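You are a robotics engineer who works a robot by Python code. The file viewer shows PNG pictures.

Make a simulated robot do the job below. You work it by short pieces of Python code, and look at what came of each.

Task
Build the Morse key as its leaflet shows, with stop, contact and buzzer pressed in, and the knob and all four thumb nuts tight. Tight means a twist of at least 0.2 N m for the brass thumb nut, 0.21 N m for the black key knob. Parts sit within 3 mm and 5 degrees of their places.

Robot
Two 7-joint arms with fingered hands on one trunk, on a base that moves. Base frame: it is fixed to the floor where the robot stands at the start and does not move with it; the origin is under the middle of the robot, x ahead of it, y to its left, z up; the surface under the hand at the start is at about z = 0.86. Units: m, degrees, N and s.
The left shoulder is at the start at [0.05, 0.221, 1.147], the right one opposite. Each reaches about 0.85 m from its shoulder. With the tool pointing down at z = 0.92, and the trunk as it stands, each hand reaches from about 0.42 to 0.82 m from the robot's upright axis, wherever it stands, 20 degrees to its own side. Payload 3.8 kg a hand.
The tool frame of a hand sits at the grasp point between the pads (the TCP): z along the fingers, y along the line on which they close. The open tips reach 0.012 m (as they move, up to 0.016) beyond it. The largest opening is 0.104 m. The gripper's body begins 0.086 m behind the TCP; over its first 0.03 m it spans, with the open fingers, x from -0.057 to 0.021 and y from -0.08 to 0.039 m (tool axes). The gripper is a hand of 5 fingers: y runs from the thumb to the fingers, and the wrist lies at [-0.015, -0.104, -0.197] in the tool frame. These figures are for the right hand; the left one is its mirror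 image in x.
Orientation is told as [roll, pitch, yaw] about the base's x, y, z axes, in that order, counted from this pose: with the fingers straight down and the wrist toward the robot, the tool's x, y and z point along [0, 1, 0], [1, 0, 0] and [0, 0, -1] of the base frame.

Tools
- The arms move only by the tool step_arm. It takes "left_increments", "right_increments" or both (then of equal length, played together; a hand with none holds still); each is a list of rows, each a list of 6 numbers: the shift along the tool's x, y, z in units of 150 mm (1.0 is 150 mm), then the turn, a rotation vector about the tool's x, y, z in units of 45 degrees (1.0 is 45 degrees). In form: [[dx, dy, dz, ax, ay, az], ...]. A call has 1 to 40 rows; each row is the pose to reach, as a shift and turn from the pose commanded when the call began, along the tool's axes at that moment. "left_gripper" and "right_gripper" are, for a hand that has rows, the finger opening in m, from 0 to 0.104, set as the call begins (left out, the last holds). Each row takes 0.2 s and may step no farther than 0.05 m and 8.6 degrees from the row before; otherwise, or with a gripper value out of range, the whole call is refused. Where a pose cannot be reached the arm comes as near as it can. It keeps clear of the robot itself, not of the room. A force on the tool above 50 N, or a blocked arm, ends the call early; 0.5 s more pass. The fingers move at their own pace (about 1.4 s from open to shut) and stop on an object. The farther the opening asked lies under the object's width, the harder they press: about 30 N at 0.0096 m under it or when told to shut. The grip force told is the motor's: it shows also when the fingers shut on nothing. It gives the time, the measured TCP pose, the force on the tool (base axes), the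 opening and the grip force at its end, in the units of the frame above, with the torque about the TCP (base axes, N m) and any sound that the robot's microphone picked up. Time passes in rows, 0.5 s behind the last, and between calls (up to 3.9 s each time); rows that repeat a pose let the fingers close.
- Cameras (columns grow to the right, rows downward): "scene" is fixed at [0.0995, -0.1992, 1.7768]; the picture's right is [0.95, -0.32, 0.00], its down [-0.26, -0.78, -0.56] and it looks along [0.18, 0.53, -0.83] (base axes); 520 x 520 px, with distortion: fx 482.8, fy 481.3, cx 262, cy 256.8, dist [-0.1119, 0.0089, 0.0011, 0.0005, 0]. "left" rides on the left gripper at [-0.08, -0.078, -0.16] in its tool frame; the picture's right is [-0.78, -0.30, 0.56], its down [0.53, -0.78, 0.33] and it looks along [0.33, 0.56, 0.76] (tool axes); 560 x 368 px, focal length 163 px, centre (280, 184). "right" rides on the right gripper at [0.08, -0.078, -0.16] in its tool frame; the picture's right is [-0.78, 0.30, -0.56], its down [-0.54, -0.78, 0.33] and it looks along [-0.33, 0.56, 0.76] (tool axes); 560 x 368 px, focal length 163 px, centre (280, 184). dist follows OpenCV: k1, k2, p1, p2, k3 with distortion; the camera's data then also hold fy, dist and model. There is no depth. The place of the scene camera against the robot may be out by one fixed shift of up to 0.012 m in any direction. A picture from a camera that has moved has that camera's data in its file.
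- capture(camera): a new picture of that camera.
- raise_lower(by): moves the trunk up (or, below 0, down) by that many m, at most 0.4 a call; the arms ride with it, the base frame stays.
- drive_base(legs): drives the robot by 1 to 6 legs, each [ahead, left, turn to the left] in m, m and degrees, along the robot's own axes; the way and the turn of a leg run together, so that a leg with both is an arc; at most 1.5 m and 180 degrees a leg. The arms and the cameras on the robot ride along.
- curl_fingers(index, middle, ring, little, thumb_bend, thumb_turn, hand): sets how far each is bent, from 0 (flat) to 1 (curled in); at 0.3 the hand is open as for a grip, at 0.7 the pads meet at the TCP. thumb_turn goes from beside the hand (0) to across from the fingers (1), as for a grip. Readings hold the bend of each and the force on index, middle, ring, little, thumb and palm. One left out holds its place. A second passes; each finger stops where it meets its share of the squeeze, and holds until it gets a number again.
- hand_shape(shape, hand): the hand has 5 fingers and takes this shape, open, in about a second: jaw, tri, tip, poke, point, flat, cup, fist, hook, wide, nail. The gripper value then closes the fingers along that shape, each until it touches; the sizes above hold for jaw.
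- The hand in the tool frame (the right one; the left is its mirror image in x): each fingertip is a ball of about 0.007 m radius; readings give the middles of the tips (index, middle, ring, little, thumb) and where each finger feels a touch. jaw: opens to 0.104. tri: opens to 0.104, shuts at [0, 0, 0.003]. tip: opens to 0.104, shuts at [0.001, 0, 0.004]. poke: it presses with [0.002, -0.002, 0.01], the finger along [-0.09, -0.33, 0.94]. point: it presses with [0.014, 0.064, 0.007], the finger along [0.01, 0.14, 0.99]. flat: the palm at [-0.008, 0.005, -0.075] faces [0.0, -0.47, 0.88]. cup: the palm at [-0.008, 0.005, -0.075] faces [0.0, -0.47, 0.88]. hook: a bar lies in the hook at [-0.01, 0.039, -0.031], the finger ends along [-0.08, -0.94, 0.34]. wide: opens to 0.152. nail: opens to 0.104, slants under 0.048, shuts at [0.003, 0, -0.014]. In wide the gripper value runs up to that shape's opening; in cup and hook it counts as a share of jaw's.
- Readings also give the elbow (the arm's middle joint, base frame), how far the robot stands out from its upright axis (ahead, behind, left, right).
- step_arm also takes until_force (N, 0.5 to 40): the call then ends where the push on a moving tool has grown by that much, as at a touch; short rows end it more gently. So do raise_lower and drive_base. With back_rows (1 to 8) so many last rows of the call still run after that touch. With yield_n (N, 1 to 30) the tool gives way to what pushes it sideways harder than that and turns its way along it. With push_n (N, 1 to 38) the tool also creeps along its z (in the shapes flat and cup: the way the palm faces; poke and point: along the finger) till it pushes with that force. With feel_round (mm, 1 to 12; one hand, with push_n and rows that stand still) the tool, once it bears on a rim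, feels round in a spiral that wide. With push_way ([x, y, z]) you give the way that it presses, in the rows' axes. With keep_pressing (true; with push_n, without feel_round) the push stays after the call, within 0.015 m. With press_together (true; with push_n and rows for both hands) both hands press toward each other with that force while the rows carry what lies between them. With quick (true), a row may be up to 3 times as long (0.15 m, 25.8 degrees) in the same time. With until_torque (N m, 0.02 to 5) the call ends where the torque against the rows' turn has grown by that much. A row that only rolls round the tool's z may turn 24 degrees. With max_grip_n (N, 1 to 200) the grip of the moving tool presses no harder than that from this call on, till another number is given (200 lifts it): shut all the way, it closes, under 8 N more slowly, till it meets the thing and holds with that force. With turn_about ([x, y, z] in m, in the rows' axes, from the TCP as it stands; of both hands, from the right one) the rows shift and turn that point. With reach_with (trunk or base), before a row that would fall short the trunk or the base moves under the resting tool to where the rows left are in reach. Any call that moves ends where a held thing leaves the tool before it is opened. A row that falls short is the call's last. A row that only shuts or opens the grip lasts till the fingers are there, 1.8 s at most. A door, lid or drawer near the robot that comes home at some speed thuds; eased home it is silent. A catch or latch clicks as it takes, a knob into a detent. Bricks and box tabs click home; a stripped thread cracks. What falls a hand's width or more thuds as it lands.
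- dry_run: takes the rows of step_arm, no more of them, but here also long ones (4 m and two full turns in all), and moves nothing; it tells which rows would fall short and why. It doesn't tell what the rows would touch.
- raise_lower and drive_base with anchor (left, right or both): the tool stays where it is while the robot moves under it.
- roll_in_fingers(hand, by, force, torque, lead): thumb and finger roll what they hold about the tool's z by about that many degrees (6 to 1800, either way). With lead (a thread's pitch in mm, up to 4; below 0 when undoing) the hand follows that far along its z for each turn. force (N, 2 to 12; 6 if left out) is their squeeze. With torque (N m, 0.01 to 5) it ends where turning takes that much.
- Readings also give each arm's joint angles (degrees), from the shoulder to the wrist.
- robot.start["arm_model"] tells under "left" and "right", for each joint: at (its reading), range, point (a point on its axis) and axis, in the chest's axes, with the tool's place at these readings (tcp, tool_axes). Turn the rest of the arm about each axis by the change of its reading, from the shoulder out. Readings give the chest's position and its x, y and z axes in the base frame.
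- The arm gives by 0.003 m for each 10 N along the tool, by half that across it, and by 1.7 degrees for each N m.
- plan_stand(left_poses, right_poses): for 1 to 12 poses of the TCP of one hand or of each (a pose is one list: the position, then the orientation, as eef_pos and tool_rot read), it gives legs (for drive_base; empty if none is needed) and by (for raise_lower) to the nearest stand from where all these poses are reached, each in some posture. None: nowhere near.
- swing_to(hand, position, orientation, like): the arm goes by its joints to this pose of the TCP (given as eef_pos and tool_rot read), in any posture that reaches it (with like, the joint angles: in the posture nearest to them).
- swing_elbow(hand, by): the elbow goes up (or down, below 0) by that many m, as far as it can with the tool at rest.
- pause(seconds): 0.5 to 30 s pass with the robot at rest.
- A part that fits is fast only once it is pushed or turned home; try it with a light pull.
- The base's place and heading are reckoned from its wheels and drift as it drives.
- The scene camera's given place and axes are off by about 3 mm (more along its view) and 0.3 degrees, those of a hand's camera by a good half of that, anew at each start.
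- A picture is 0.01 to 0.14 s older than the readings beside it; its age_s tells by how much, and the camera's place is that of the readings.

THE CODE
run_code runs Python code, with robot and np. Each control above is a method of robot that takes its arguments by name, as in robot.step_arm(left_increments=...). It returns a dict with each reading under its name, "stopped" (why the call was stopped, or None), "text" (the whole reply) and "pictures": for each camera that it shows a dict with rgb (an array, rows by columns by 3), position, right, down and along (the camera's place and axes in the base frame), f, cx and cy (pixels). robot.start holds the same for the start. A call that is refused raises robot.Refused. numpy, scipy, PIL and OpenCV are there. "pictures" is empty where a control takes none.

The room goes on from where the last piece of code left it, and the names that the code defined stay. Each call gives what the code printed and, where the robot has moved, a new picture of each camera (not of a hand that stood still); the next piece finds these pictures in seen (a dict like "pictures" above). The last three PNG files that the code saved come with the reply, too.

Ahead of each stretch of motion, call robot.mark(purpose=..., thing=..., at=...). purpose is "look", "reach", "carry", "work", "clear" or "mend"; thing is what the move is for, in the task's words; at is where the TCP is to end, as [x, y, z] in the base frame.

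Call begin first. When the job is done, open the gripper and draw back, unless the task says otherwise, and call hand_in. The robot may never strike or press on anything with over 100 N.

Request:
begin()

```text
The code runs in /workdir/runs/start0.
t: 0.0
left_eef_pos: [0.4042, 0.4441, 1.1487]
left_tool_rot: [0.0, 0.1, 0.0]
left_wrist_force: [-0.2, 0.2, -0.1]
left_torque: [0.05, 0.05, 0.02]
left_width: 0.1039
left_gripper_force: 0.1
left_shape: jaw
left_bend: [0.3, 0.3, 0.3, 0.3, 0.3, 0.97]
left_finger forces: [0.1, 0.1, 0.0, 0.0, 0.0, 0.1]
left_fingertips: [[-0.0065, 0.0581, 0.0034], [0.0103, 0.0591, 0.0046], [0.028, 0.0597, -0.0001], [0.0428, 0.0571, -0.019], [0.0007, -0.0586, 0.0022]]
left_joint angles: [28.7, 73.0, 28.3, 111.8, 78.5, -106.2, 13.6]
left_elbow: [0.1015, 0.5056, 1.0916]
right_eef_pos: [0.4964, 0.0315, 1.2068]
right_tool_rot: [0.0, 0.1, 0.1]
right_wrist_force: [-0.3, 0.2, -0.2]
right_torque: [0.01, -0.01, 0.01]
right_width: 0.1035
right_gripper_force: 0.1
right_shape: jaw
right_bend: [0.3, 0.3, 0.3, 0.3, 0.3, 0.97]
right_finger forces: [0.1, 0.1, 0.0, 0.0, 0.0, 0.0]
right_fingertips: [[0.0059, 0.0579, 0.0026], [-0.0117, 0.059, 0.0048], [-0.0285, 0.0583, 0.0003], [-0.0423, 0.0561, -0.0183], [-0.0005, -0.059, 0.002]]
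right_joint angles: [114.4, 13.0, -64.6, 87.5, -112.2, 108.3, -113.7]
right_elbow: [0.3276, -0.2586, 1.2388]
trunk travel left (down, up): [-0.225, 0.231]
robot x, y, heading: [-0.0023, -0.0014, -0.1]
stands out: [0.572, 0.316, 0.571, 0.333]
chest position: [0.0106, -0.0009, 1.1517]
chest axes: [[0.99, 0.0, -0.1411], [0.0, 1.0, -0.0001], [0.1411, 0.0001, 0.99]]
at 0 s; pictures: scene, right, left
```

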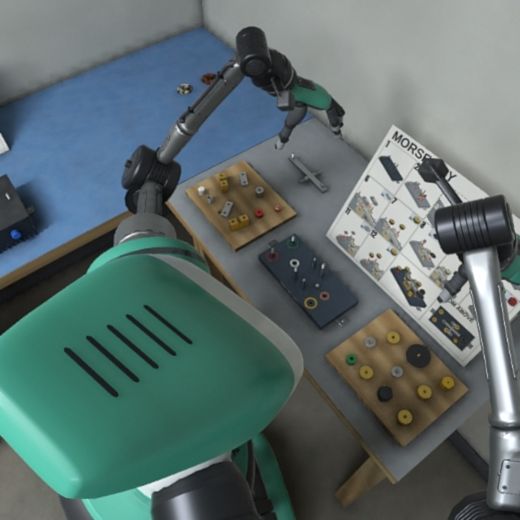

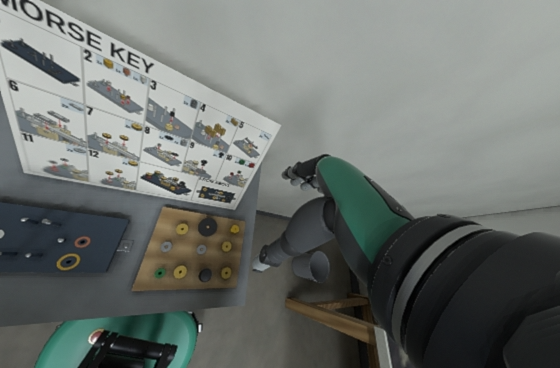

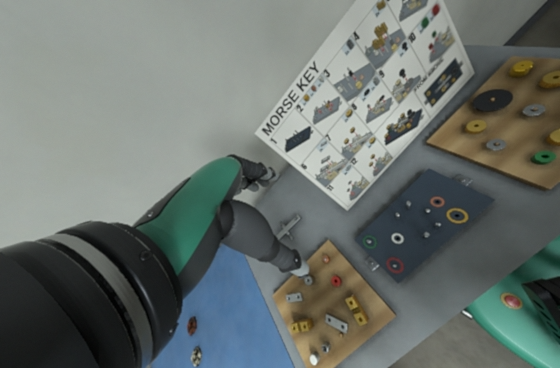

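```python
import numpy as np, cv2, os, json
from PIL import Image
print(os.getcwd())
st=robot.start
print(st.keys())
for k,v in st['pictures'].items():
    print(k,{a:(b if a!='rgb' else b.shape) for a,b in v.items()})
print(st['arm_model'])
def crop(img,x0,y0,x1,y1,s,name):
    im=Image.fromarray(img[y0:y1,x0:x1].astype(np.uint8)).resize((int((x1-x0)*s),int((y1-y0)*s)),Image.LANCZOS)
    im.save(name)
P=st['pictures']
crop(P['scene']['rgb'],320,115,520,375,4.5,'a.png')
crop(P['right']['rgb'],0,0,290,215,4,'b.png')
crop(P['left']['rgb'],245,0,480,215,4.5,'c.png')
```

```text
/workdir/runs/start0
dict_keys(['stopped', 'text', 't', 'left_eef_pos', 'left_tool_rot', 'left_wrist_force', 'left_torque', 'left_width', 'left_gripper_force', 'left_shape', 'left_bend', 'left_finger forces', 'left_fingertips', 'left_joint angles', 'left_elbow', 'right_eef_pos', 'right_tool_rot', 'right_wrist_force', 'right_torque', 'right_width', 'right_gripper_force', 'right_shape', 'right_bend', 'right_finger forces', 'right_fingertips', 'right_joint angles', 'right_elbow', 'trunk travel left (down, up)', 'robot x, y, heading', 'stands out', 'chest position', 'chest axes', 'pictures', 'arm_model'])
scene {'position': array([ 0.0995, -0.1992,  1.7768]), 'right': array([ 0.9479, -0.3187,  0.    ]), 'down': array([-0.2637, -0.7843, -0.5616]), 'along': array([ 0.179 ,  0.5323, -0.8274]), 'f': 482.8, 'cx': 262.0, 'cy': 256.8, 'fy': 481.3, 'dist': array([-0.1119,  0.0089,  0.0011,  0.0005,  0.    ]), 'model': 'radial', 'age_s': 0.084, 'rgb': (520, 520, 3)}
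right {'position': array([0.4178, 0.1116, 1.3676]), 'right': array([ 0.2983, -0.7763,  0.5553]), 'down': array([-0.7774, -0.5352, -0.3306]), 'along': array([ 0.5537, -0.333 , -0.7632]), 'f': 162.8, 'cx': 280.0, 'cy': 184.0, 'age_s': 0.034, 'rgb': (368, 560, 3)}
left {'position': array([0.3279, 0.3641, 1.311 ]), 'right': array([-0.298 , -0.7762, -0.5556]), 'down': array([-0.7772,  0.5352, -0.331 ]), 'along': array([ 0.5544,  0.3332, -0.7628]), 'f': 162.8, 'cx': 280.0, 'cy': 184.0, 'age_s': 0.031, 'rgb': (368, 560, 3)}
{'left': {'at': [28.71, 72.96, 28.35, 111.77, 78.51, -106.16, 13.57], 'range': [[-66.0, 170.0], [-23.0, 147.0], [-147.0, 147.0], [2.0, 144.0], [-164.0, 164.0], [-115.0, 115.0], [-172.0, 172.0]], 'point': [[0.0397, 0.1519, 0.0002], [0.0397, 0.221, 0.0003], [0.052, 0.3047, -0.0222], [0.0972, 0.5043, -0.0505], [0.1556, 0.5084, 0.0415], [0.2586, 0.4581, 0.2328], [0.2976, 0.4581, 0.194]], 'axis': [[0.0, -1.0, -0.0001], [0.8769, 0.0, 0.4806], [-0.1408, -0.9561, 0.2568], [0.8208, -0.2578, -0.5097], [-0.4619, 0.2255, -0.8578], [-0.1658, -0.9721, -0.1662], [-0.7084, 0.0001, 0.7059]], 'slides': [False, False, False, False, False, False, False], 'tcp': [0.3898, 0.4431, 0.0523], 'tool_axes': [[0.0002, 1.0, 0.0], [0.99, -0.0002, 0.1409], [0.1409, -0.0001, -0.99]]}, 'right': {'at': [114.36, 13.03, -64.56, 87.5, -112.2, 108.32, -113.73], 'range': [[-66.0, 170.0], [-23.0, 147.0], [-147.0, 147.0], [2.0, 144.0], [-164.0, 164.0], [-115.0, 115.0], [-172.0, 172.0]], 'point': [[0.0397, -0.1522, 0.0002], [0.0397, -0.2212, 0.0002], [0.1174, -0.241, 0.0354], [0.2991, -0.2611, 0.1316], [0.3302, -0.1777, 0.1946], [0.3407, 0.0161, 0.3045], [0.3797, 0.0161, 0.2656]], 'axis': [[0.0, -1.0, -0.0001], [0.4126, 0.0001, -0.9109], [0.8874, -0.2255, 0.402], [-0.4608, -0.4186, 0.7825], [0.047, 0.869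, 0.4926], [-0.6464, 0.4024, -0.6482], [0.7082, 0.0002, -0.706]], 'slides': [False, False, False, False, False, False, False], 'tcp': [0.4719, 0.0312, 0.1239], 'tool_axes': [[-0.0002, 1.0, 0.0001], [0.9901, 0.0002, 0.1407], [0.1407, 0.0002, -0.9901]]}}
at 0 s; pictures: a.png, b.png, c.png
```

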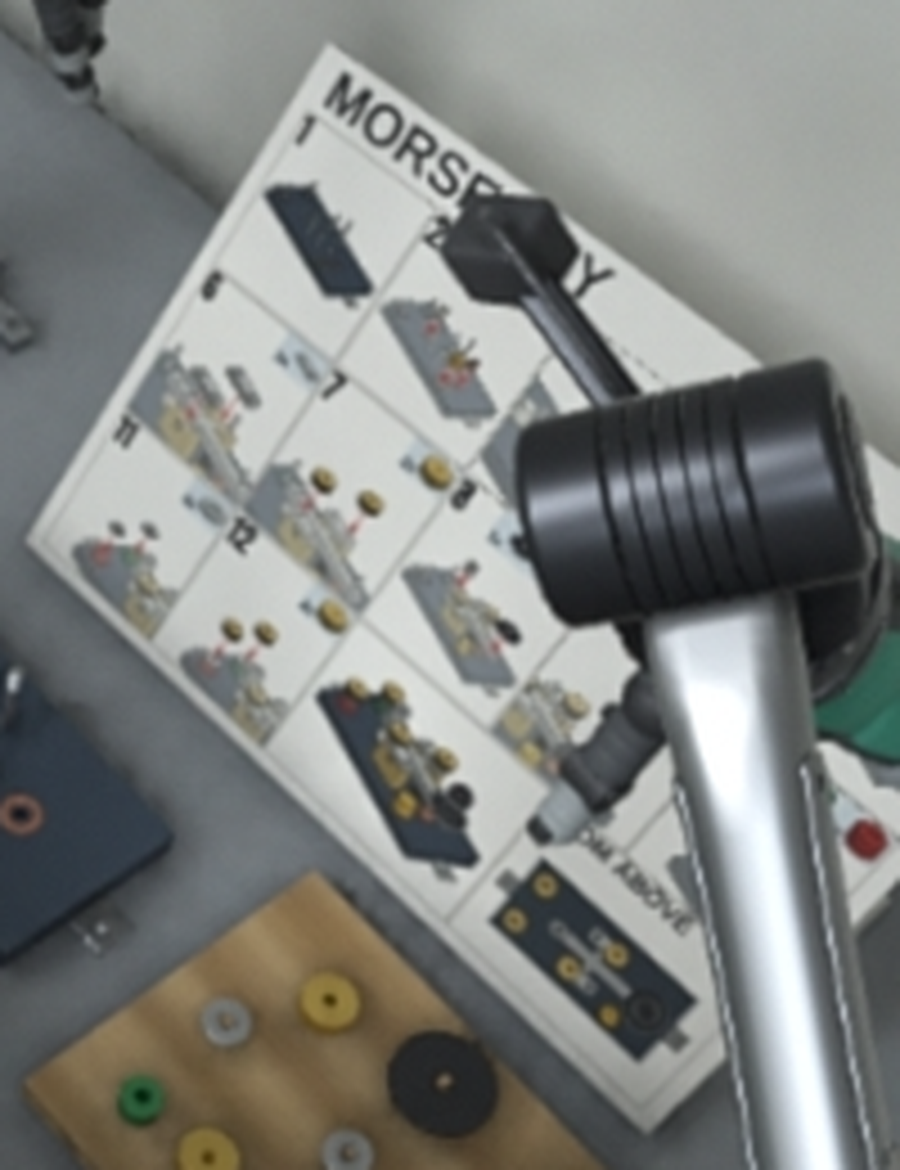

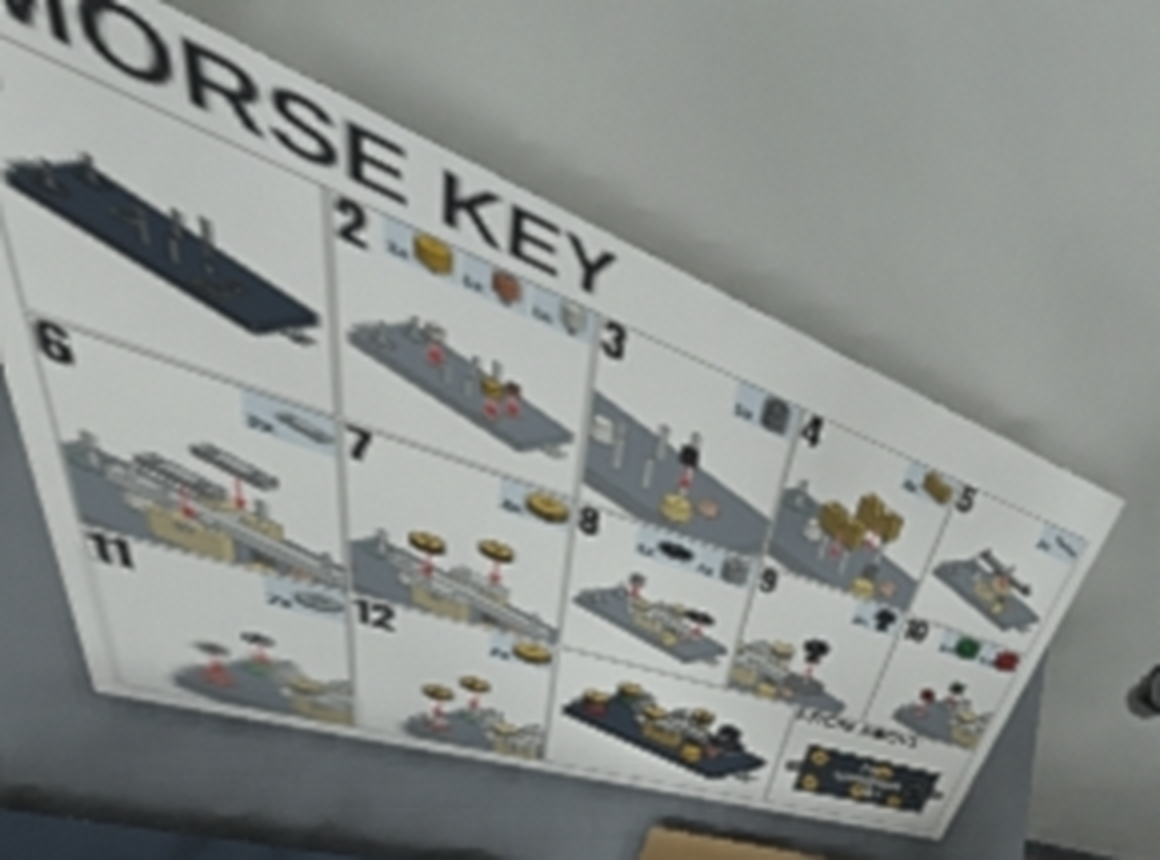

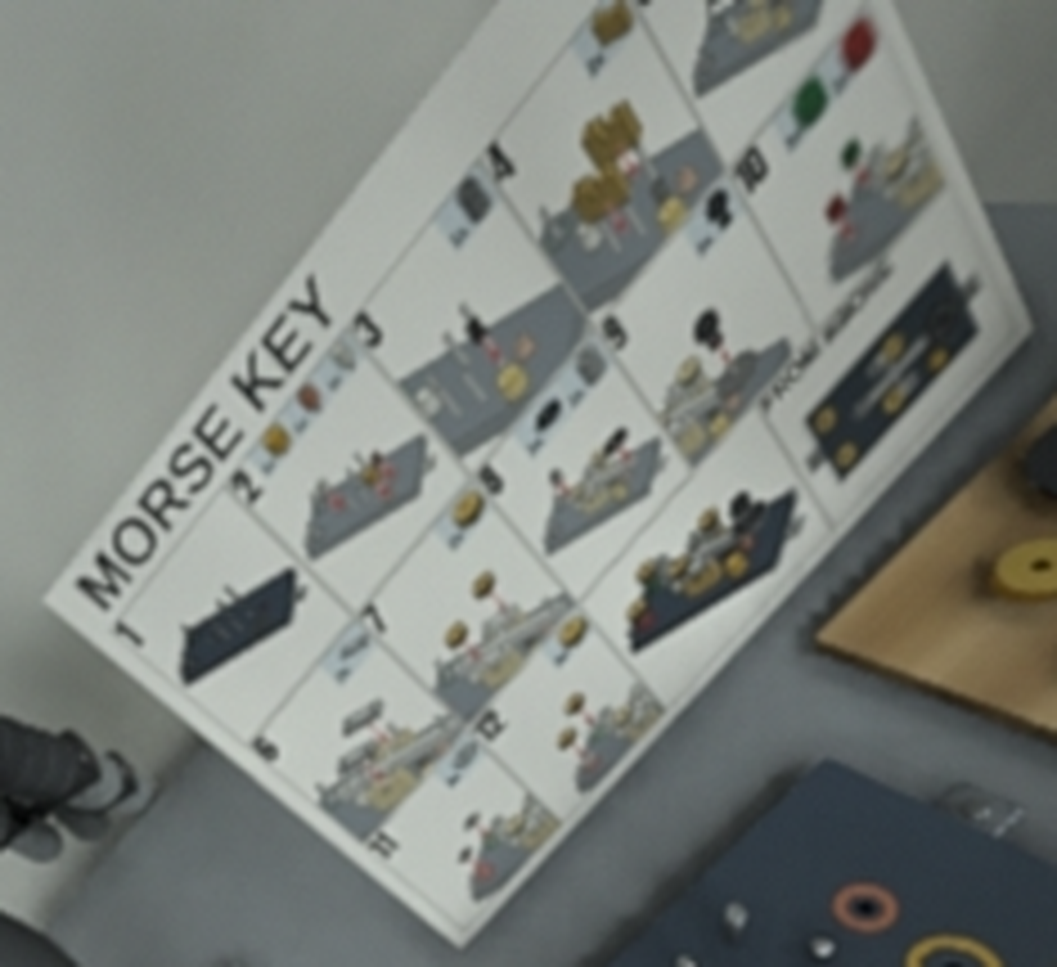

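```python
def cap(cam,n=1):
    ims=[];p=None
    for i in range(n):
        r=robot.capture(camera=cam)
        p=r['pictures'][cam]
        ims.append(p['rgb'].astype(np.float32))
    p=dict(p); p['rgb']=np.clip(np.mean(ims,0),0,255)
    return p
import time
t0=time.time()
S0={c:cap(c,6) for c in ['scene','left','right']}
print(time.time()-t0)
r=robot.capture(camera='scene'); print(r.keys(), r['text'])
crop(S0['scene']['rgb'],175,140,345,260,6.5,'a.png')
crop(S0['scene']['rgb'],250,225,370,335,8,'b.png')
crop(S0['scene']['rgb'],315,300,480,455,6,'c.png')
```

```text
11.082230806350708
dict_keys(['stopped', 'text', 'taken', 'pictures']) taken
at 0 s; pictures: a.png, b.png, c.png
```

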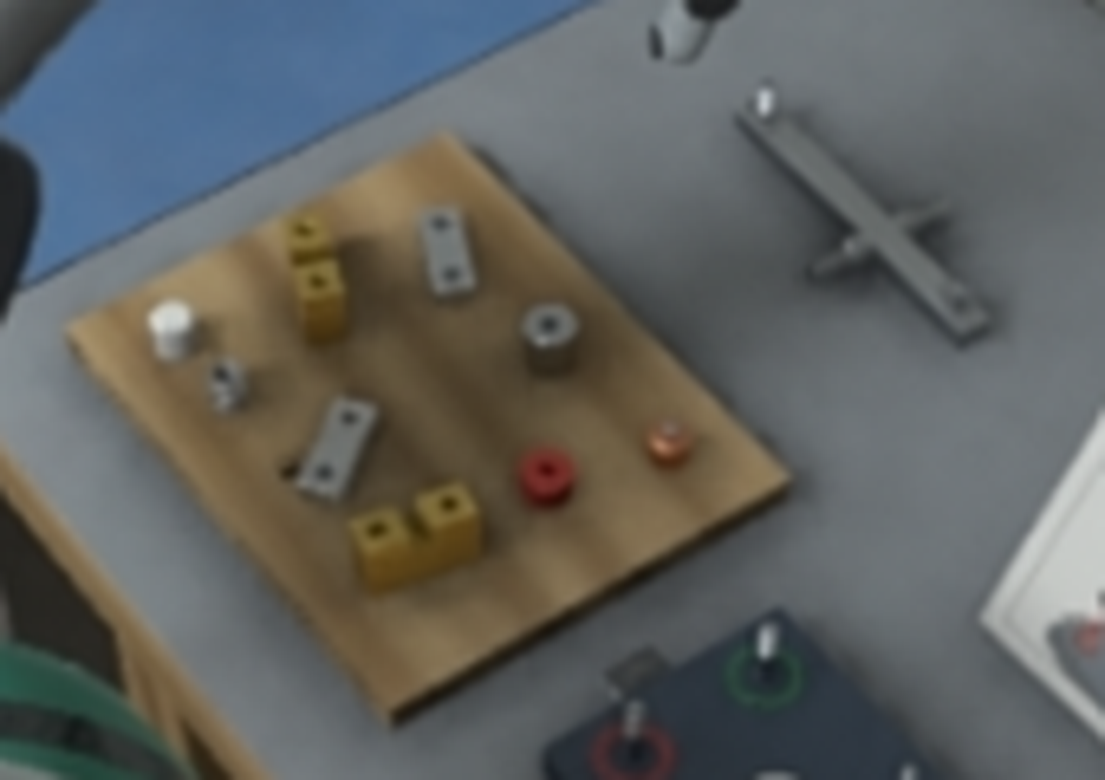

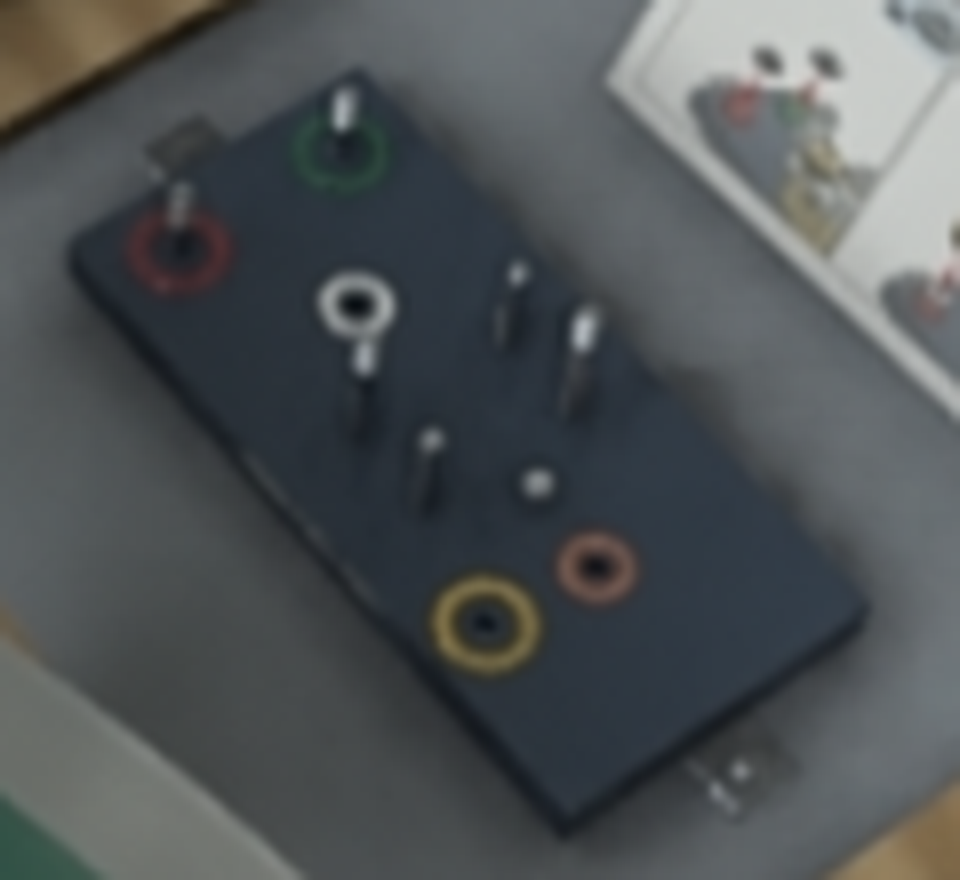

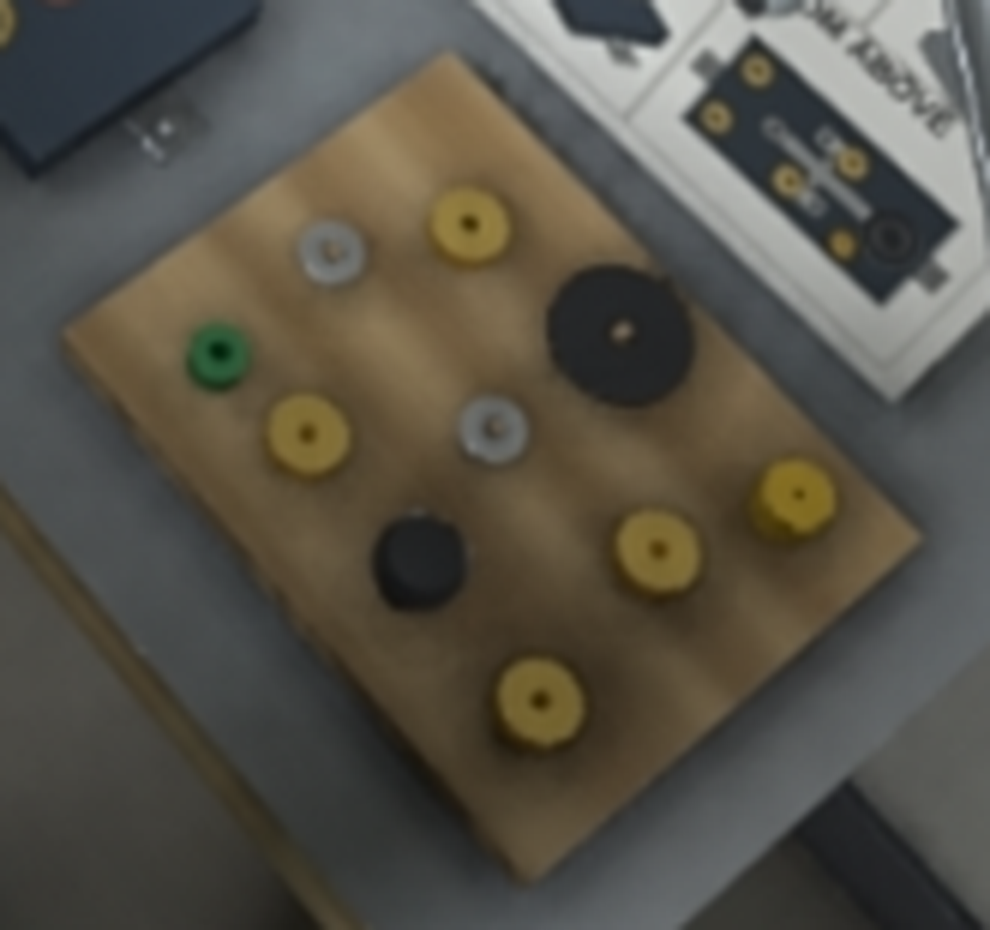

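```python
from scipy.spatial.transform import Rotation as Rot
from scipy.optimize import least_squares
def camR(p): return np.array([p['right'],p['down'],p['along']],float)
def proj(p,X):
    X=np.atleast_2d(np.array(X,float)); c=(X-np.array(p['position']))@camR(p).T
    x=c[:,0]/c[:,2]; y=c[:,1]/c[:,2]
    if 'dist' in p and p['dist'] is not None:
        k1,k2,p1,p2,k3=p['dist']; r2=x*x+y*y; f=1+k1*r2+k2*r2**2+k3*r2**3
        x,y=x*f+2*p1*x*y+p2*(r2+2*x*x), y*f+p1*(r2+2*y*y)+2*p2*x*y
    return np.c_[p['f']*x+p['cx'], p.get('fy',p['f'])*y+p['cy']]
def ray(p,uv):
    uv=np.atleast_2d(np.array(uv,float))
    K=np.array([[p['f'],0,p['cx']],[0,p.get('fy',p['f']),p['cy']],[0,0,1]])
    if 'dist' in p and p['dist'] is not None:
        xy=cv2.undistortPointsIter(uv.reshape(-1,1,2),K,np.array(p['dist'],float),None,None,(3,50,1e-9)).reshape(-1,2)
    else: xy=(uv-[p['cx'],p['cy']])/p['f']
    d=np.c_[xy,np.ones(len(xy))]@camR(p)
    return d/np.linalg.norm(d,axis=1,keepdims=True)
def onz(p,uv,z):
    d=ray(p,uv); o=np.array(p['position']); t=(z-o[2])/d[:,2]
    return o+d*t[:,None]
def tri(obs):
    A=np.zeros((3,3));b=np.zeros(3)
    for p,uv in obs:
        d=ray(p,uv)[0]; M=np.eye(3)-np.outer(d,d); A+=M; b+=M@np.array(p['position'])
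    X=np.linalg.solve(A,b)
    return X,[np.round(proj(p,X)[0]-uv,2) for p,uv in obs]
def crop(img,x0,y0,x1,y1,s,name,grid=0,gain=1.0,pts=None):
    a=np.clip(img[y0:y1,x0:x1].astype(np.float32)*gain,0,255)
    im=cv2.resize(a,None,fx=s,fy=s,interpolation=cv2.INTER_CUBIC)
    im=np.ascontiguousarray(np.clip(im,0,255).astype(np.uint8))
    if grid:
        for x in range((x0//grid+1)*grid,x1,grid):
            X=int((x-x0+.5)*s); cv2.line(im,(X,0),(X,10),(0,255,255),1); cv2.putText(im,str(x),(X-12,22),0,0.4,(0,255,255),1)
        for y in range((y0//grid+1)*grid,y1,grid):
            Y=int((y-y0+.5)*s); cv2.line(im,(0,Y),(10,Y),(0,255,255),1); cv2.putText(im,str(y),(12,Y+4),0,0.4,(0,255,255),1)
    if pts is not None:
        for u,v in pts:
            cv2.drawMarker(im,(int((u-x0+.5)*s),int((v-y0+.5)*s)),(255,0,255),cv2.MARKER_CROSS,9,1)
    if name: Image.fromarray(im).save(name)
    return im
crop(S0['left']['rgb'],265,160,505,368,5,'a.png',10,1.3)
crop(S0['right']['rgb'],0,185,260,305,5,'b.png',10,1.3)
crop(S0['left']['rgb'],410,40,560,200,6,'c.png',10,1.3)
```

```text
at 0 s; pictures: a.png, b.png, c.png
```

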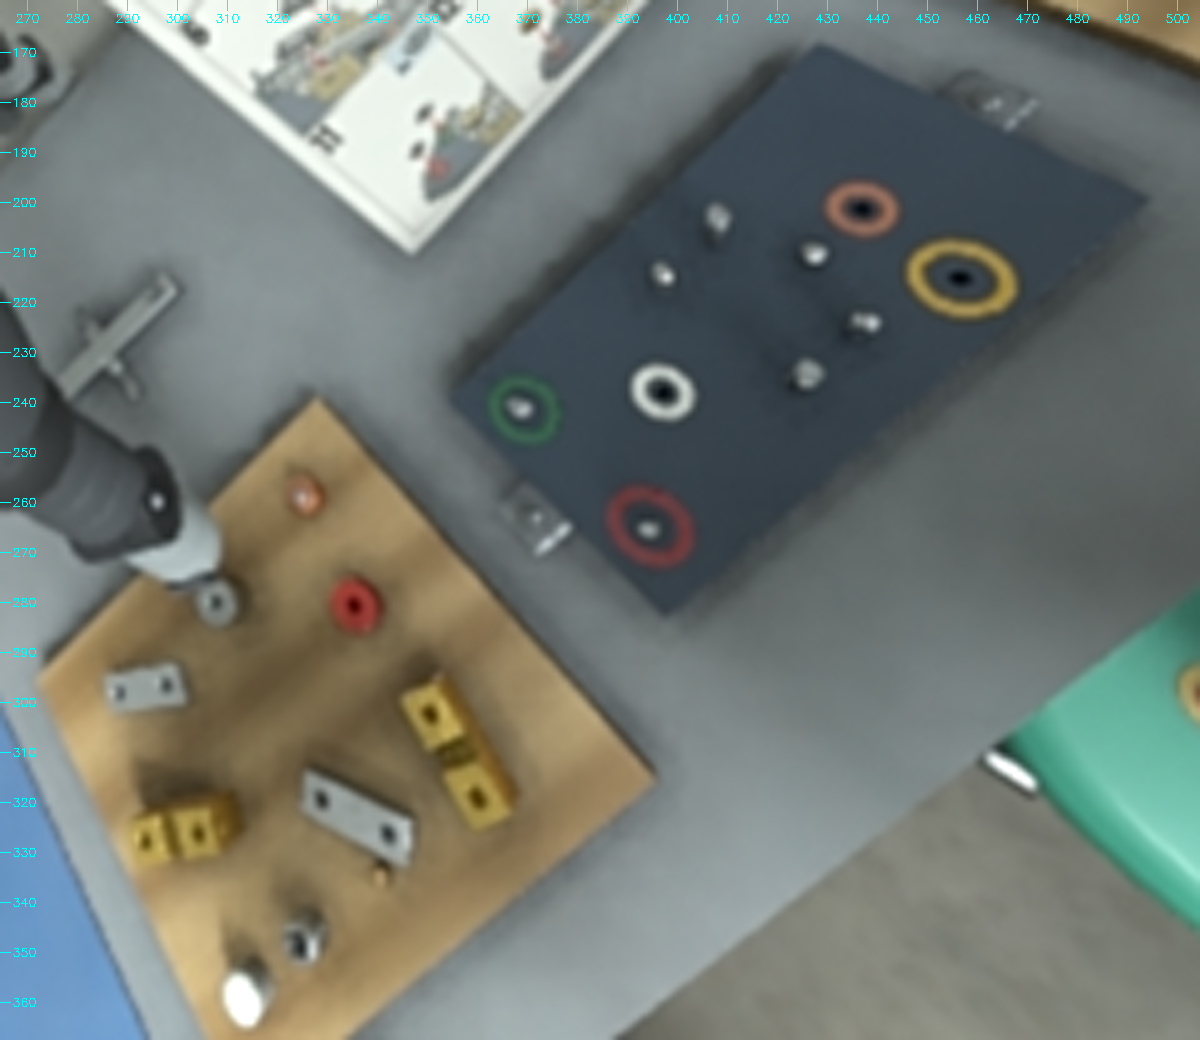

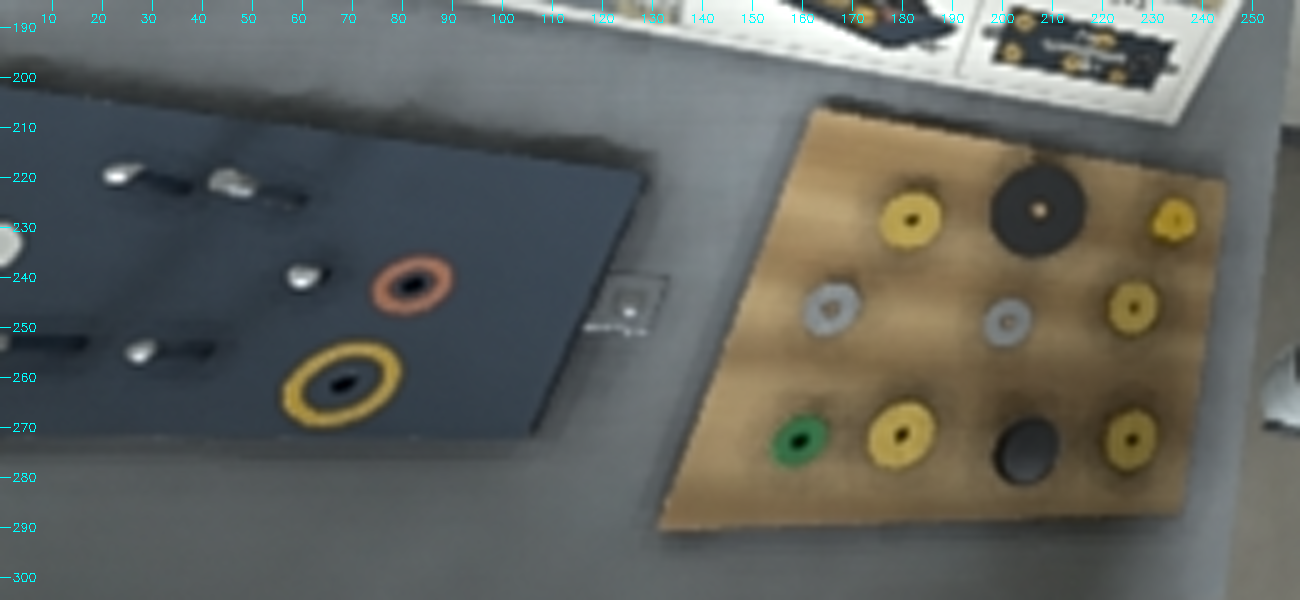

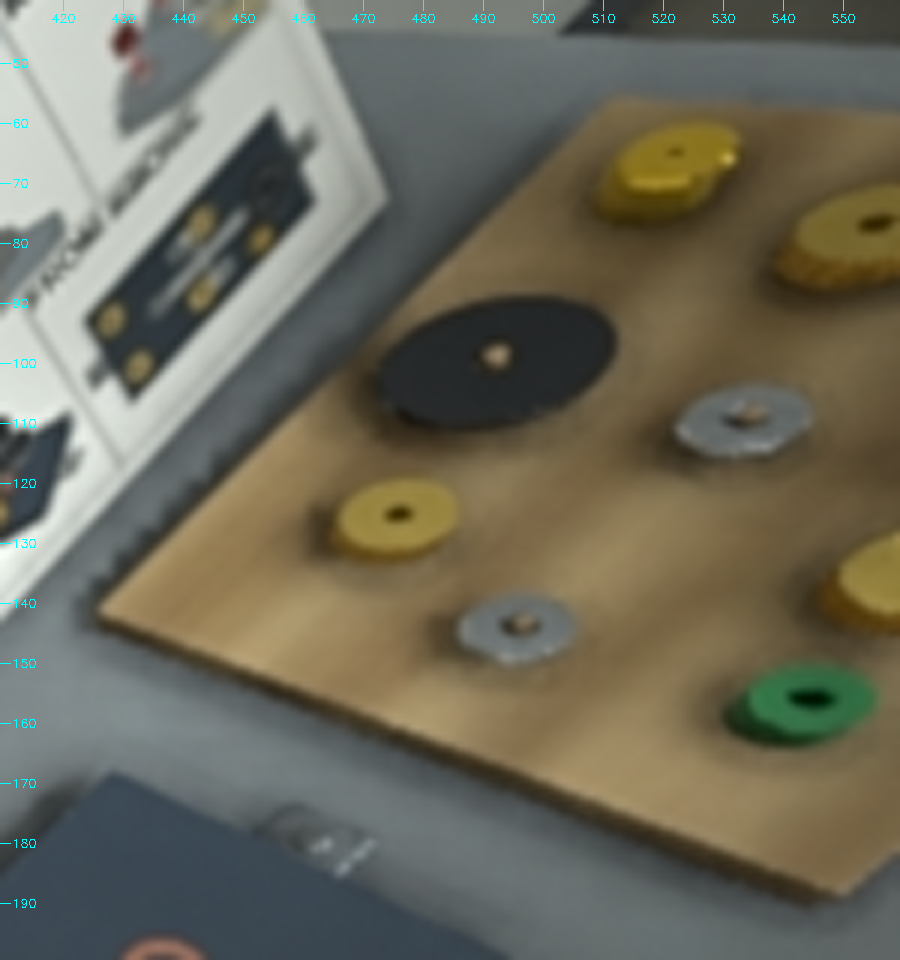

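```python
def U(x0,y0,s): return lambda X,Y:(x0+X/s-.5,y0+Y/s-.5)
sa=U(175,140,6.5); sb=U(250,225,8); sc=U(315,300,6)
la=U(265,160,5); rb=U(0,185,5); lc=U(410,40,6)
F={
'h_copper':dict(scene=sb(597,567),left=la(862,209),right=rb(412,285)),
'h_yellow':dict(scene=sb(486,623),left=la(961,278),right=rb(343,384)),
'h_white':dict(scene=sb(356,304),left=la(663,392)),
'ring_green':dict(scene=sb(341,153),left=la(524,410)),
'ring_red':dict(scene=sb(181,252),left=la(650,527)),
'pin_spring':dict(scene=sb(537,483),left=la(815,254),right=rb(301,277)),
'postFL':dict(scene=sb(518,272),left=la(663,273),right=rb(116,175)),
'postNR':dict(scene=sb(431,439),left=la(868,322),right=rb(139,352)),
'plateFR':dict(scene=sb(868,603),left=la(820,42),right=rb(645,173)),
'plateNR':dict(scene=sb(563,820),left=la(1152,199),right=rb(532,434)),
'plateFL':dict(scene=sb(358,68),left=la(450,402)),
'plateNL':dict(scene=sb(72,250),left=la(667,615)),
'nutA':dict(scene=sc(469,223),left=lc(399,514),right=rb(911,220)),
'nutB':dict(scene=sc(307,433),right=rb(901,435)),
'nutC':dict(scene=sc(658,550),left=lc(877,223),right=rb(1133,307)),
'nutD':dict(scene=sc(540,700),right=rb(1132,440)),
'disc':dict(scene=sc(622,331),left=lc(497,355),right=rb(1039,210)),
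'washA':dict(scene=sc(332,252),left=lc(521,625),right=rb(831,309)),
'washB':dict(scene=sc(494,429),left=lc(749,414),right=rb(1008,322)),
'green':dict(scene=sc(219,351),left=lc(811,698),right=rb(799,441)),
'buzzer':dict(scene=sc(798,494),left=lc(676,152),right=rb(1175,220)),
'knob':dict(scene=sc(420,560),right=rb(1027,450)),
'trayR_FL':dict(scene=sc(452,52),left=lc(98,608),right=rb(815,108)),
'trayR_NL':dict(scene=sc(64,332),left=lc(843,893),right=rb(659,529)),
'trayR_FR':dict(scene=sc(922,538),left=lc(610,97),right=rb(1226,182)),
'trayR_NR':dict(scene=sc(528,880),right=rb(1180,514)),
'red':dict(scene=sa(546,469),left=la(353,605)),
'contact':dict(scene=sa(670,430),left=la(301,497)),
'weight':dict(scene=sa(549,324),left=la(216,603)),
'stop':dict(scene=sa(172,318),left=la(243,1000)),
'spring':dict(scene=sa(222,374),left=la(299,944)),
'blkA1':dict(scene=sa(376,529),left=la(478,797)),
'blkA2':dict(scene=sa(448,503),left=la(430,714)),
'blkB1':dict(scene=sa(318,281),left=la(198,833)),
'blkB2':dict(scene=sa(304,230),left=la(146,841)),
'capA1':dict(scene=sa(324,472),left=la(388,833)),
'capA2':dict(scene=sa(350,417),left=la(321,799)),
'capB1':dict(scene=sa(451,274),left=la(167,685)),
'capB2':dict(scene=sa(441,223),left=la(120,692)),
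'trayL_FR':dict(scene=sa(792,478),left=la(318,398)),
'trayL_NR':dict(scene=sa(392,712),left=la(657,777)),
'trayL_FL':dict(scene=sa(448,131),left=la(38,680)),
'lever_pinR':dict(scene=sa(958,300),left=la(160,293)),
}
for k,o in F.items():
    X,res=tri([(S0[c],np.array(uv)) for c,uv in o.items()])
    s=''
    if 'left' in o and 'right' in o:
        X2,r2=tri([(S0[c],np.array(o[c])) for c in ['left','right']]); s=str(np.round(X2,4))
    print(k,np.round(X,4),[list(r) for r in res],s)
```

```text
h_copper [0.3901 0.2461 0.8703] [[np.float64(-0.19), np.float64(-0.08)], [np.float64(-0.69), np.float64(-0.43)], [np.float64(-0.02), np.float64(0.57)]] [0.3899 0.2462 0.8706]
h_yellow [0.355  0.2391 0.8711] [[np.float64(-0.21), np.float64(0.0)], [np.float64(-1.02), np.float64(-0.72)], [np.float64(-0.37), np.float64(0.8)]] [0.3547 0.2392 0.8706]
h_white [0.3579 0.347  0.8697] [[np.float64(-0.57), np.float64(0.01)], [np.float64(-0.23), np.float64(-0.66)]] 
ring_green [0.3731 0.3998 0.8665] [[np.float64(-0.66), np.float64(0.01)], [np.float64(-0.19), np.float64(-0.74)]] 
ring_red [0.3163 0.3809 0.8686] [[np.float64(-1.08), np.float64(-0.13)], [np.float64(-0.27), np.float64(-1.36)]] 
pin_spring [0.3817 0.2713 0.8786] [[np.float64(-0.36), np.float64(-0.01)], [np.float64(-0.82), np.float64(-0.72)], [np.float64(-0.18), np.float64(0.66)]] [0.3813 0.2715 0.8782]
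postFL [0.3941 0.3219 0.9039] [[np.float64(-0.38), np.float64(0.04)], [np.float64(-0.24), np.float64(-0.44)], [np.float64(0.04), np.float64(0.06)]] [0.3937 0.3222 0.9031]
postNR [0.3518 0.279  0.9044] [[np.float64(-0.4), np.float64(0.19)], [np.float64(-0.93), np.float64(-1.03)], [np.float64(-0.85), np.float64(0.67)]] [0.3513 0.2791 0.9025]
plateFR [0.4565 0.2121 0.8698] [[np.float64(0.41), np.float64(-0.11)], [np.float64(-0.48), np.float64(0.02)], [np.float64(-0.24), np.float64(0.6)]] [0.4568 0.212  0.8705]
plateNR [0.3552 0.1794 0.8675] [[np.float64(0.72), np.float64(-0.01)], [np.float64(-2.06), np.float64(-0.41)], [np.float64(-1.02), np.float64(1.86)]] [0.3559 0.1792 0.8684]
plateFL [0.3888 0.4272 0.8664] [[np.float64(-0.64), np.float64(0.02)], [np.float64(-0.17), np.float64(-0.69)]] 
plateNL [0.2875 0.3937 0.8658] [[np.float64(-1.2), np.float64(-0.25)], [np.float64(-0.22), np.float64(-1.64)]] 
nutA [0.4829 0.1059 0.883 ] [[np.float64(0.33), np.float64(-0.55)], [np.float64(-0.44), np.float64(0.5)], [np.float64(0.38), np.float64(0.49)]] [0.4825 0.1072 0.8865]
nutB [0.3996 0.057  0.8767] [[np.float64(-0.05), np.float64(-0.03)], [np.float64(0.06), np.float64(-0.02)]] 
nutC [ 0.4889 -0.0173  0.8836] [[np.float64(0.31), np.float64(-0.92)], [np.float64(-1.46), np.float64(1.27)], [np.float64(0.73), np.float64(0.7)]] [ 0.4877 -0.0129  0.891 ]
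nutD [ 0.4318 -0.0479  0.8766] [[np.float64(-0.03), np.float64(-0.01)], [np.float64(0.02), np.float64(-0.01)]] 
disc [0.5134 0.0538 0.8838] [[np.float64(0.17), np.float64(-0.83)], [np.float64(-0.64), np.float64(0.82)], [np.float64(0.7), np.float64(0.5)]] [0.5121 0.0566 0.8898]
washA [0.4348 0.1127 0.8797] [[np.float64(0.15), np.float64(-0.51)], [np.float64(-0.9), np.float64(0.31)], [np.float64(0.44), np.float64(0.67)]] [0.4346 0.114  0.8833]
washB [0.4583 0.0379 0.881 ] [[np.float64(0.31), np.float64(-0.85)], [np.float64(-1.34), np.float64(0.93)], [np.float64(0.7), np.float64(0.79)]] [0.4577 0.0411 0.8874]
green [0.3835 0.0922 0.8805] [[np.float64(0.15), np.float64(-0.45)], [np.float64(-1.88), np.float64(0.13)], [np.float64(0.31), np.float64(1.05)]] [0.3837 0.0936 0.8839]
buzzer [ 0.5409 -0.0165  0.8856] [[np.float64(0.37), np.float64(-1.06)], [np.float64(-0.71), np.float64(1.39)], [np.float64(0.78), np.float64(0.47)]] [ 0.5387 -0.0117  0.8937]
knob [0.4115 0.0031 0.8889] [[np.float64(-0.06), np.float64(-0.02)], [np.float64(0.06), np.float64(-0.02)]] 
trayR_FL [0.5142 0.174  0.8669] [[np.float64(0.09), np.float64(-0.63)], [np.float64(-0.18), np.float64(0.39)], [np.float64(0.62), np.float64(0.37)]] [0.5133 0.175  0.871 ]
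trayR_NL [0.3401 0.1192 0.8682] [[np.float64(-0.17), np.float64(-0.24)], [np.float64(-2.22), np.float64(-0.59)], [np.float64(0.02), np.float64(1.14)]] [0.3401 0.1199 0.8699]
trayR_FR [ 0.5806 -0.0405  0.8692] [[np.float64(0.2), np.float64(-1.16)], [np.float64(-0.84), np.float64(1.48)], [np.float64(0.9), np.float64(0.47)]] [ 0.5769 -0.0342  0.8793]
trayR_NR [ 0.4082 -0.095   0.8626] [[np.float64(0.14), np.float64(0.03)], [np.float64(-0.09), np.float64(0.07)]] 
red [0.327  0.5103 0.8749] [[np.float64(-0.84), np.float64(-0.24)], [np.float64(0.06), np.float64(-1.05)]] 
contact [0.3767 0.5126 0.8756] [[np.float64(-0.84), np.float64(-0.1)], [np.float64(-0.04), np.float64(-0.93)]] 
weight [0.3484 0.5728 0.8826] [[np.float64(-1.03), np.float64(-0.37)], [np.float64(0.23), np.float64(-1.24)]] 
stop [0.2124 0.6182 0.8891] [[np.float64(-0.96), np.float64(-1.0)], [np.float64(0.93), np.float64(-1.76)]] 
spring [0.2237 0.5875 0.8848] [[np.float64(-0.91), np.float64(-0.78)], [np.float64(0.66), np.float64(-1.58)]] 
blkA1 [0.2552 0.4874 0.8961] [[np.float64(-0.97), np.float64(-0.47)], [np.float64(0.2), np.float64(-1.55)]] 
blkA2 [0.2833 0.4917 0.8945] [[np.float64(-1.01), np.float64(-0.41)], [np.float64(0.16), np.float64(-1.47)]] 
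blkB1 [0.2687 0.6116 0.8965] [[np.float64(-1.03), np.float64(-0.87)], [np.float64(0.77), np.float64(-1.6)]] 
blkB2 [0.271  0.6391 0.8967] [[np.float64(-0.96), np.float64(-0.93)], [np.float64(0.87), np.float64(-1.5)]] 
capA1 [0.2482 0.5357 0.8759] [[np.float64(-0.97), np.float64(-0.58)], [np.float64(0.36), np.float64(-1.52)]] 
capA2 [0.2648 0.5592 0.8753] [[np.float64(-1.06), np.float64(-0.65)], [np.float64(0.45), np.float64(-1.58)]] 
capB1 [0.3235 0.6189 0.8729] [[np.float64(-0.93), np.float64(-0.55)], [np.float64(0.43), np.float64(-1.19)]] 
capB2 [0.3278 0.6468 0.8731] [[np.float64(-0.98), np.float64(-0.67)], [np.float64(0.56), np.float64(-1.25)]] 
trayL_FR [0.4176 0.4874 0.86  ] [[np.float64(-0.59), np.float64(0.03)], [np.float64(-0.12), np.float64(-0.6)]] 
trayL_NR [0.2419 0.4284 0.8669] [[np.float64(-1.01), np.float64(-0.38)], [np.float64(-0.04), np.float64(-1.58)]] 
trayL_FL [0.3465 0.6976 0.8714] [[np.float64(-0.95), np.float64(-0.79)], [np.float64(0.71), np.float64(-1.17)]] 
lever_pinR [0.5116 0.5493 0.8622] [[np.float64(-0.38), np.float64(0.15)], [np.float64(-0.15), np.float64(-0.35)]]
at 0 s; pictures: none, as the robot has not moved
```

```python
TH=np.radians(17.7)
eu=np.array([np.cos(TH),np.sin(TH),0]); ev=np.array([-np.sin(TH),np.cos(TH),0])
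def toT(X): X=np.atleast_2d(X); return np.c_[X@eu,X@ev,X[:,2]]
def ortho(p,u0,u1,v0,v1,z,res):
    us=np.arange(u1,u0,-res); vs=np.arange(v1,v0,-res)
    V,Uu=np.meshgrid(vs,us)
    X=Uu[...,None]*eu+V[...,None]*ev; X[...,2]=z
    Xf=X.reshape(-1,3)
    uv=proj(p,Xf); c=(Xf-np.array(p['position']))@camR(p).T
    bad=(c[:,2]<0.02)|((c[:,0]**2+c[:,1]**2)/c[:,2]**2>(1.0 if 'dist' in p else 9))
    uv[bad]=-10
    uv=uv.reshape(X.shape[0],X.shape[1],2).astype(np.float32)
    return np.clip(cv2.remap(p['rgb'].astype(np.float32),uv[...,0],uv[...,1],cv2.INTER_CUBIC),0,255).astype(np.uint8)
im=ortho(S0['scene'],-0.5,1.0,-0.5,1.3,0.86,0.0015)
for u in np.arange(-0.4,1.0,0.2):
    y=int((1.0-u)/0.0015); cv2.line(im,(0,y),(im.shape[1],y),(0,255,255),1); cv2.putText(im,'u%.1f'%u,(2,y-2),0,0.5,(0,255,255),1)
for v in np.arange(-0.4,1.3,0.2):
    x=int((1.3-v)/0.0015); cv2.line(im,(x,0),(x,im.shape[0]),(0,255,255),1); cv2.putText(im,'v%.1f'%v,(x+2,12),0,0.5,(0,255,255),1)
Image.fromarray(im).save('a.png')
# leaflet corners
sl=U(320,115,4.5); rl=U(0,0,4); ll=U(245,0,4.5)
LF={'BL':dict(scene=sl(25,542),right=rl(98,690),left=ll(463,947)),'BR':dict(scene=sl(651,1135),right=rl(940,838),left=ll(1032,326)),'TL':dict(scene=sl(328,43),left=ll(44,601))}
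LFX={}
for k,o in LF.items():
    X,res=tri([(S0[c],np.array(uv)) for c,uv in o.items()]); LFX[k]=X; print(k,X,toT(X),res)
for k,o in F.items():
    X,res=tri([(S0[c],np.array(uv)) for c,uv in o.items()]); print(k,np.round(toT(X)[0],4))
```

```text
BL [0.46256743 0.40689299 0.85352146] [[0.5643791  0.24699549 0.85352146]] [array([ 0.12, -0.07]), array([-0.02,  0.31]), array([-0.16, -0.04])]
BR [0.60206763 0.00513804 0.86056165] [[ 0.57512878 -0.17815365  0.86056165]] [array([ 0.17, -1.06]), array([0.82, 0.25]), array([-0.2 ,  1.16])]
TL [0.60693693 0.45811103 1.11899951] [[0.71748633 0.25189584 1.11899951]] [array([ 0.38, -1.53]), array([1.51, 0.51])]
h_copper [0.4465 0.1158 0.8703]
h_yellow [0.4109 0.1198 0.8711]
h_white [0.4464 0.2218 0.8697]
ring_green [0.477  0.2674 0.8665]
ring_red [0.4171 0.2667 0.8686]
pin_spring [0.4461 0.1424 0.8786]
postFL [0.4733 0.1869 0.9039]
postNR [0.42   0.1588 0.9044]
plateFR [0.4994 0.0633 0.8698]
plateNR [0.393  0.0629 0.8675]
plateFL [0.5003 0.2888 0.8664]
plateNL [0.3936 0.2877 0.8658]
nutA [ 0.4922 -0.0459  0.883 ]
nutB [ 0.398  -0.0672  0.8767]
nutC [ 0.4605 -0.1651  0.8836]
nutD [ 0.3968 -0.1769  0.8766]
disc [ 0.5054 -0.1049  0.8838]
washA [ 0.4485 -0.0248  0.8797]
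washB [ 0.4482 -0.1032  0.881 ]
green [ 0.3934 -0.0288  0.8805]
buzzer [ 0.5103 -0.1802  0.8856]
knob [ 0.393  -0.1222  0.8889]
trayR_FL [0.5427 0.0094 0.8669]
trayR_NL [0.3602 0.0102 0.8682]
trayR_FR [ 0.5408 -0.2151  0.8692]
trayR_NR [ 0.36   -0.2146  0.8626]
red [0.4667 0.3868 0.8749]
contact [0.5147 0.3738 0.8756]
weight [0.506  0.4397 0.8826]
stop [0.3903 0.5244 0.8891]
spring [0.3918 0.4917 0.8848]
blkA1 [0.3913 0.3868 0.8961]
blkA2 [0.4194 0.3823 0.8945]
blkB1 [0.4419 0.5009 0.8965]
blkB2 [0.4525 0.5265 0.8967]
capA1 [0.3993 0.4348 0.8759]
capA2 [0.4223 0.4522 0.8753]
capB1 [0.4963 0.4913 0.8729]
capB2 [0.509  0.5165 0.8731]
trayL_FR [0.546  0.3374 0.86  ]
trayL_NR [0.3607 0.3346 0.8669]
trayL_FL [0.5422 0.5592 0.8714]
lever_pinR [0.6544 0.3678 0.8622]
at 0 s; pictures: a.png
```

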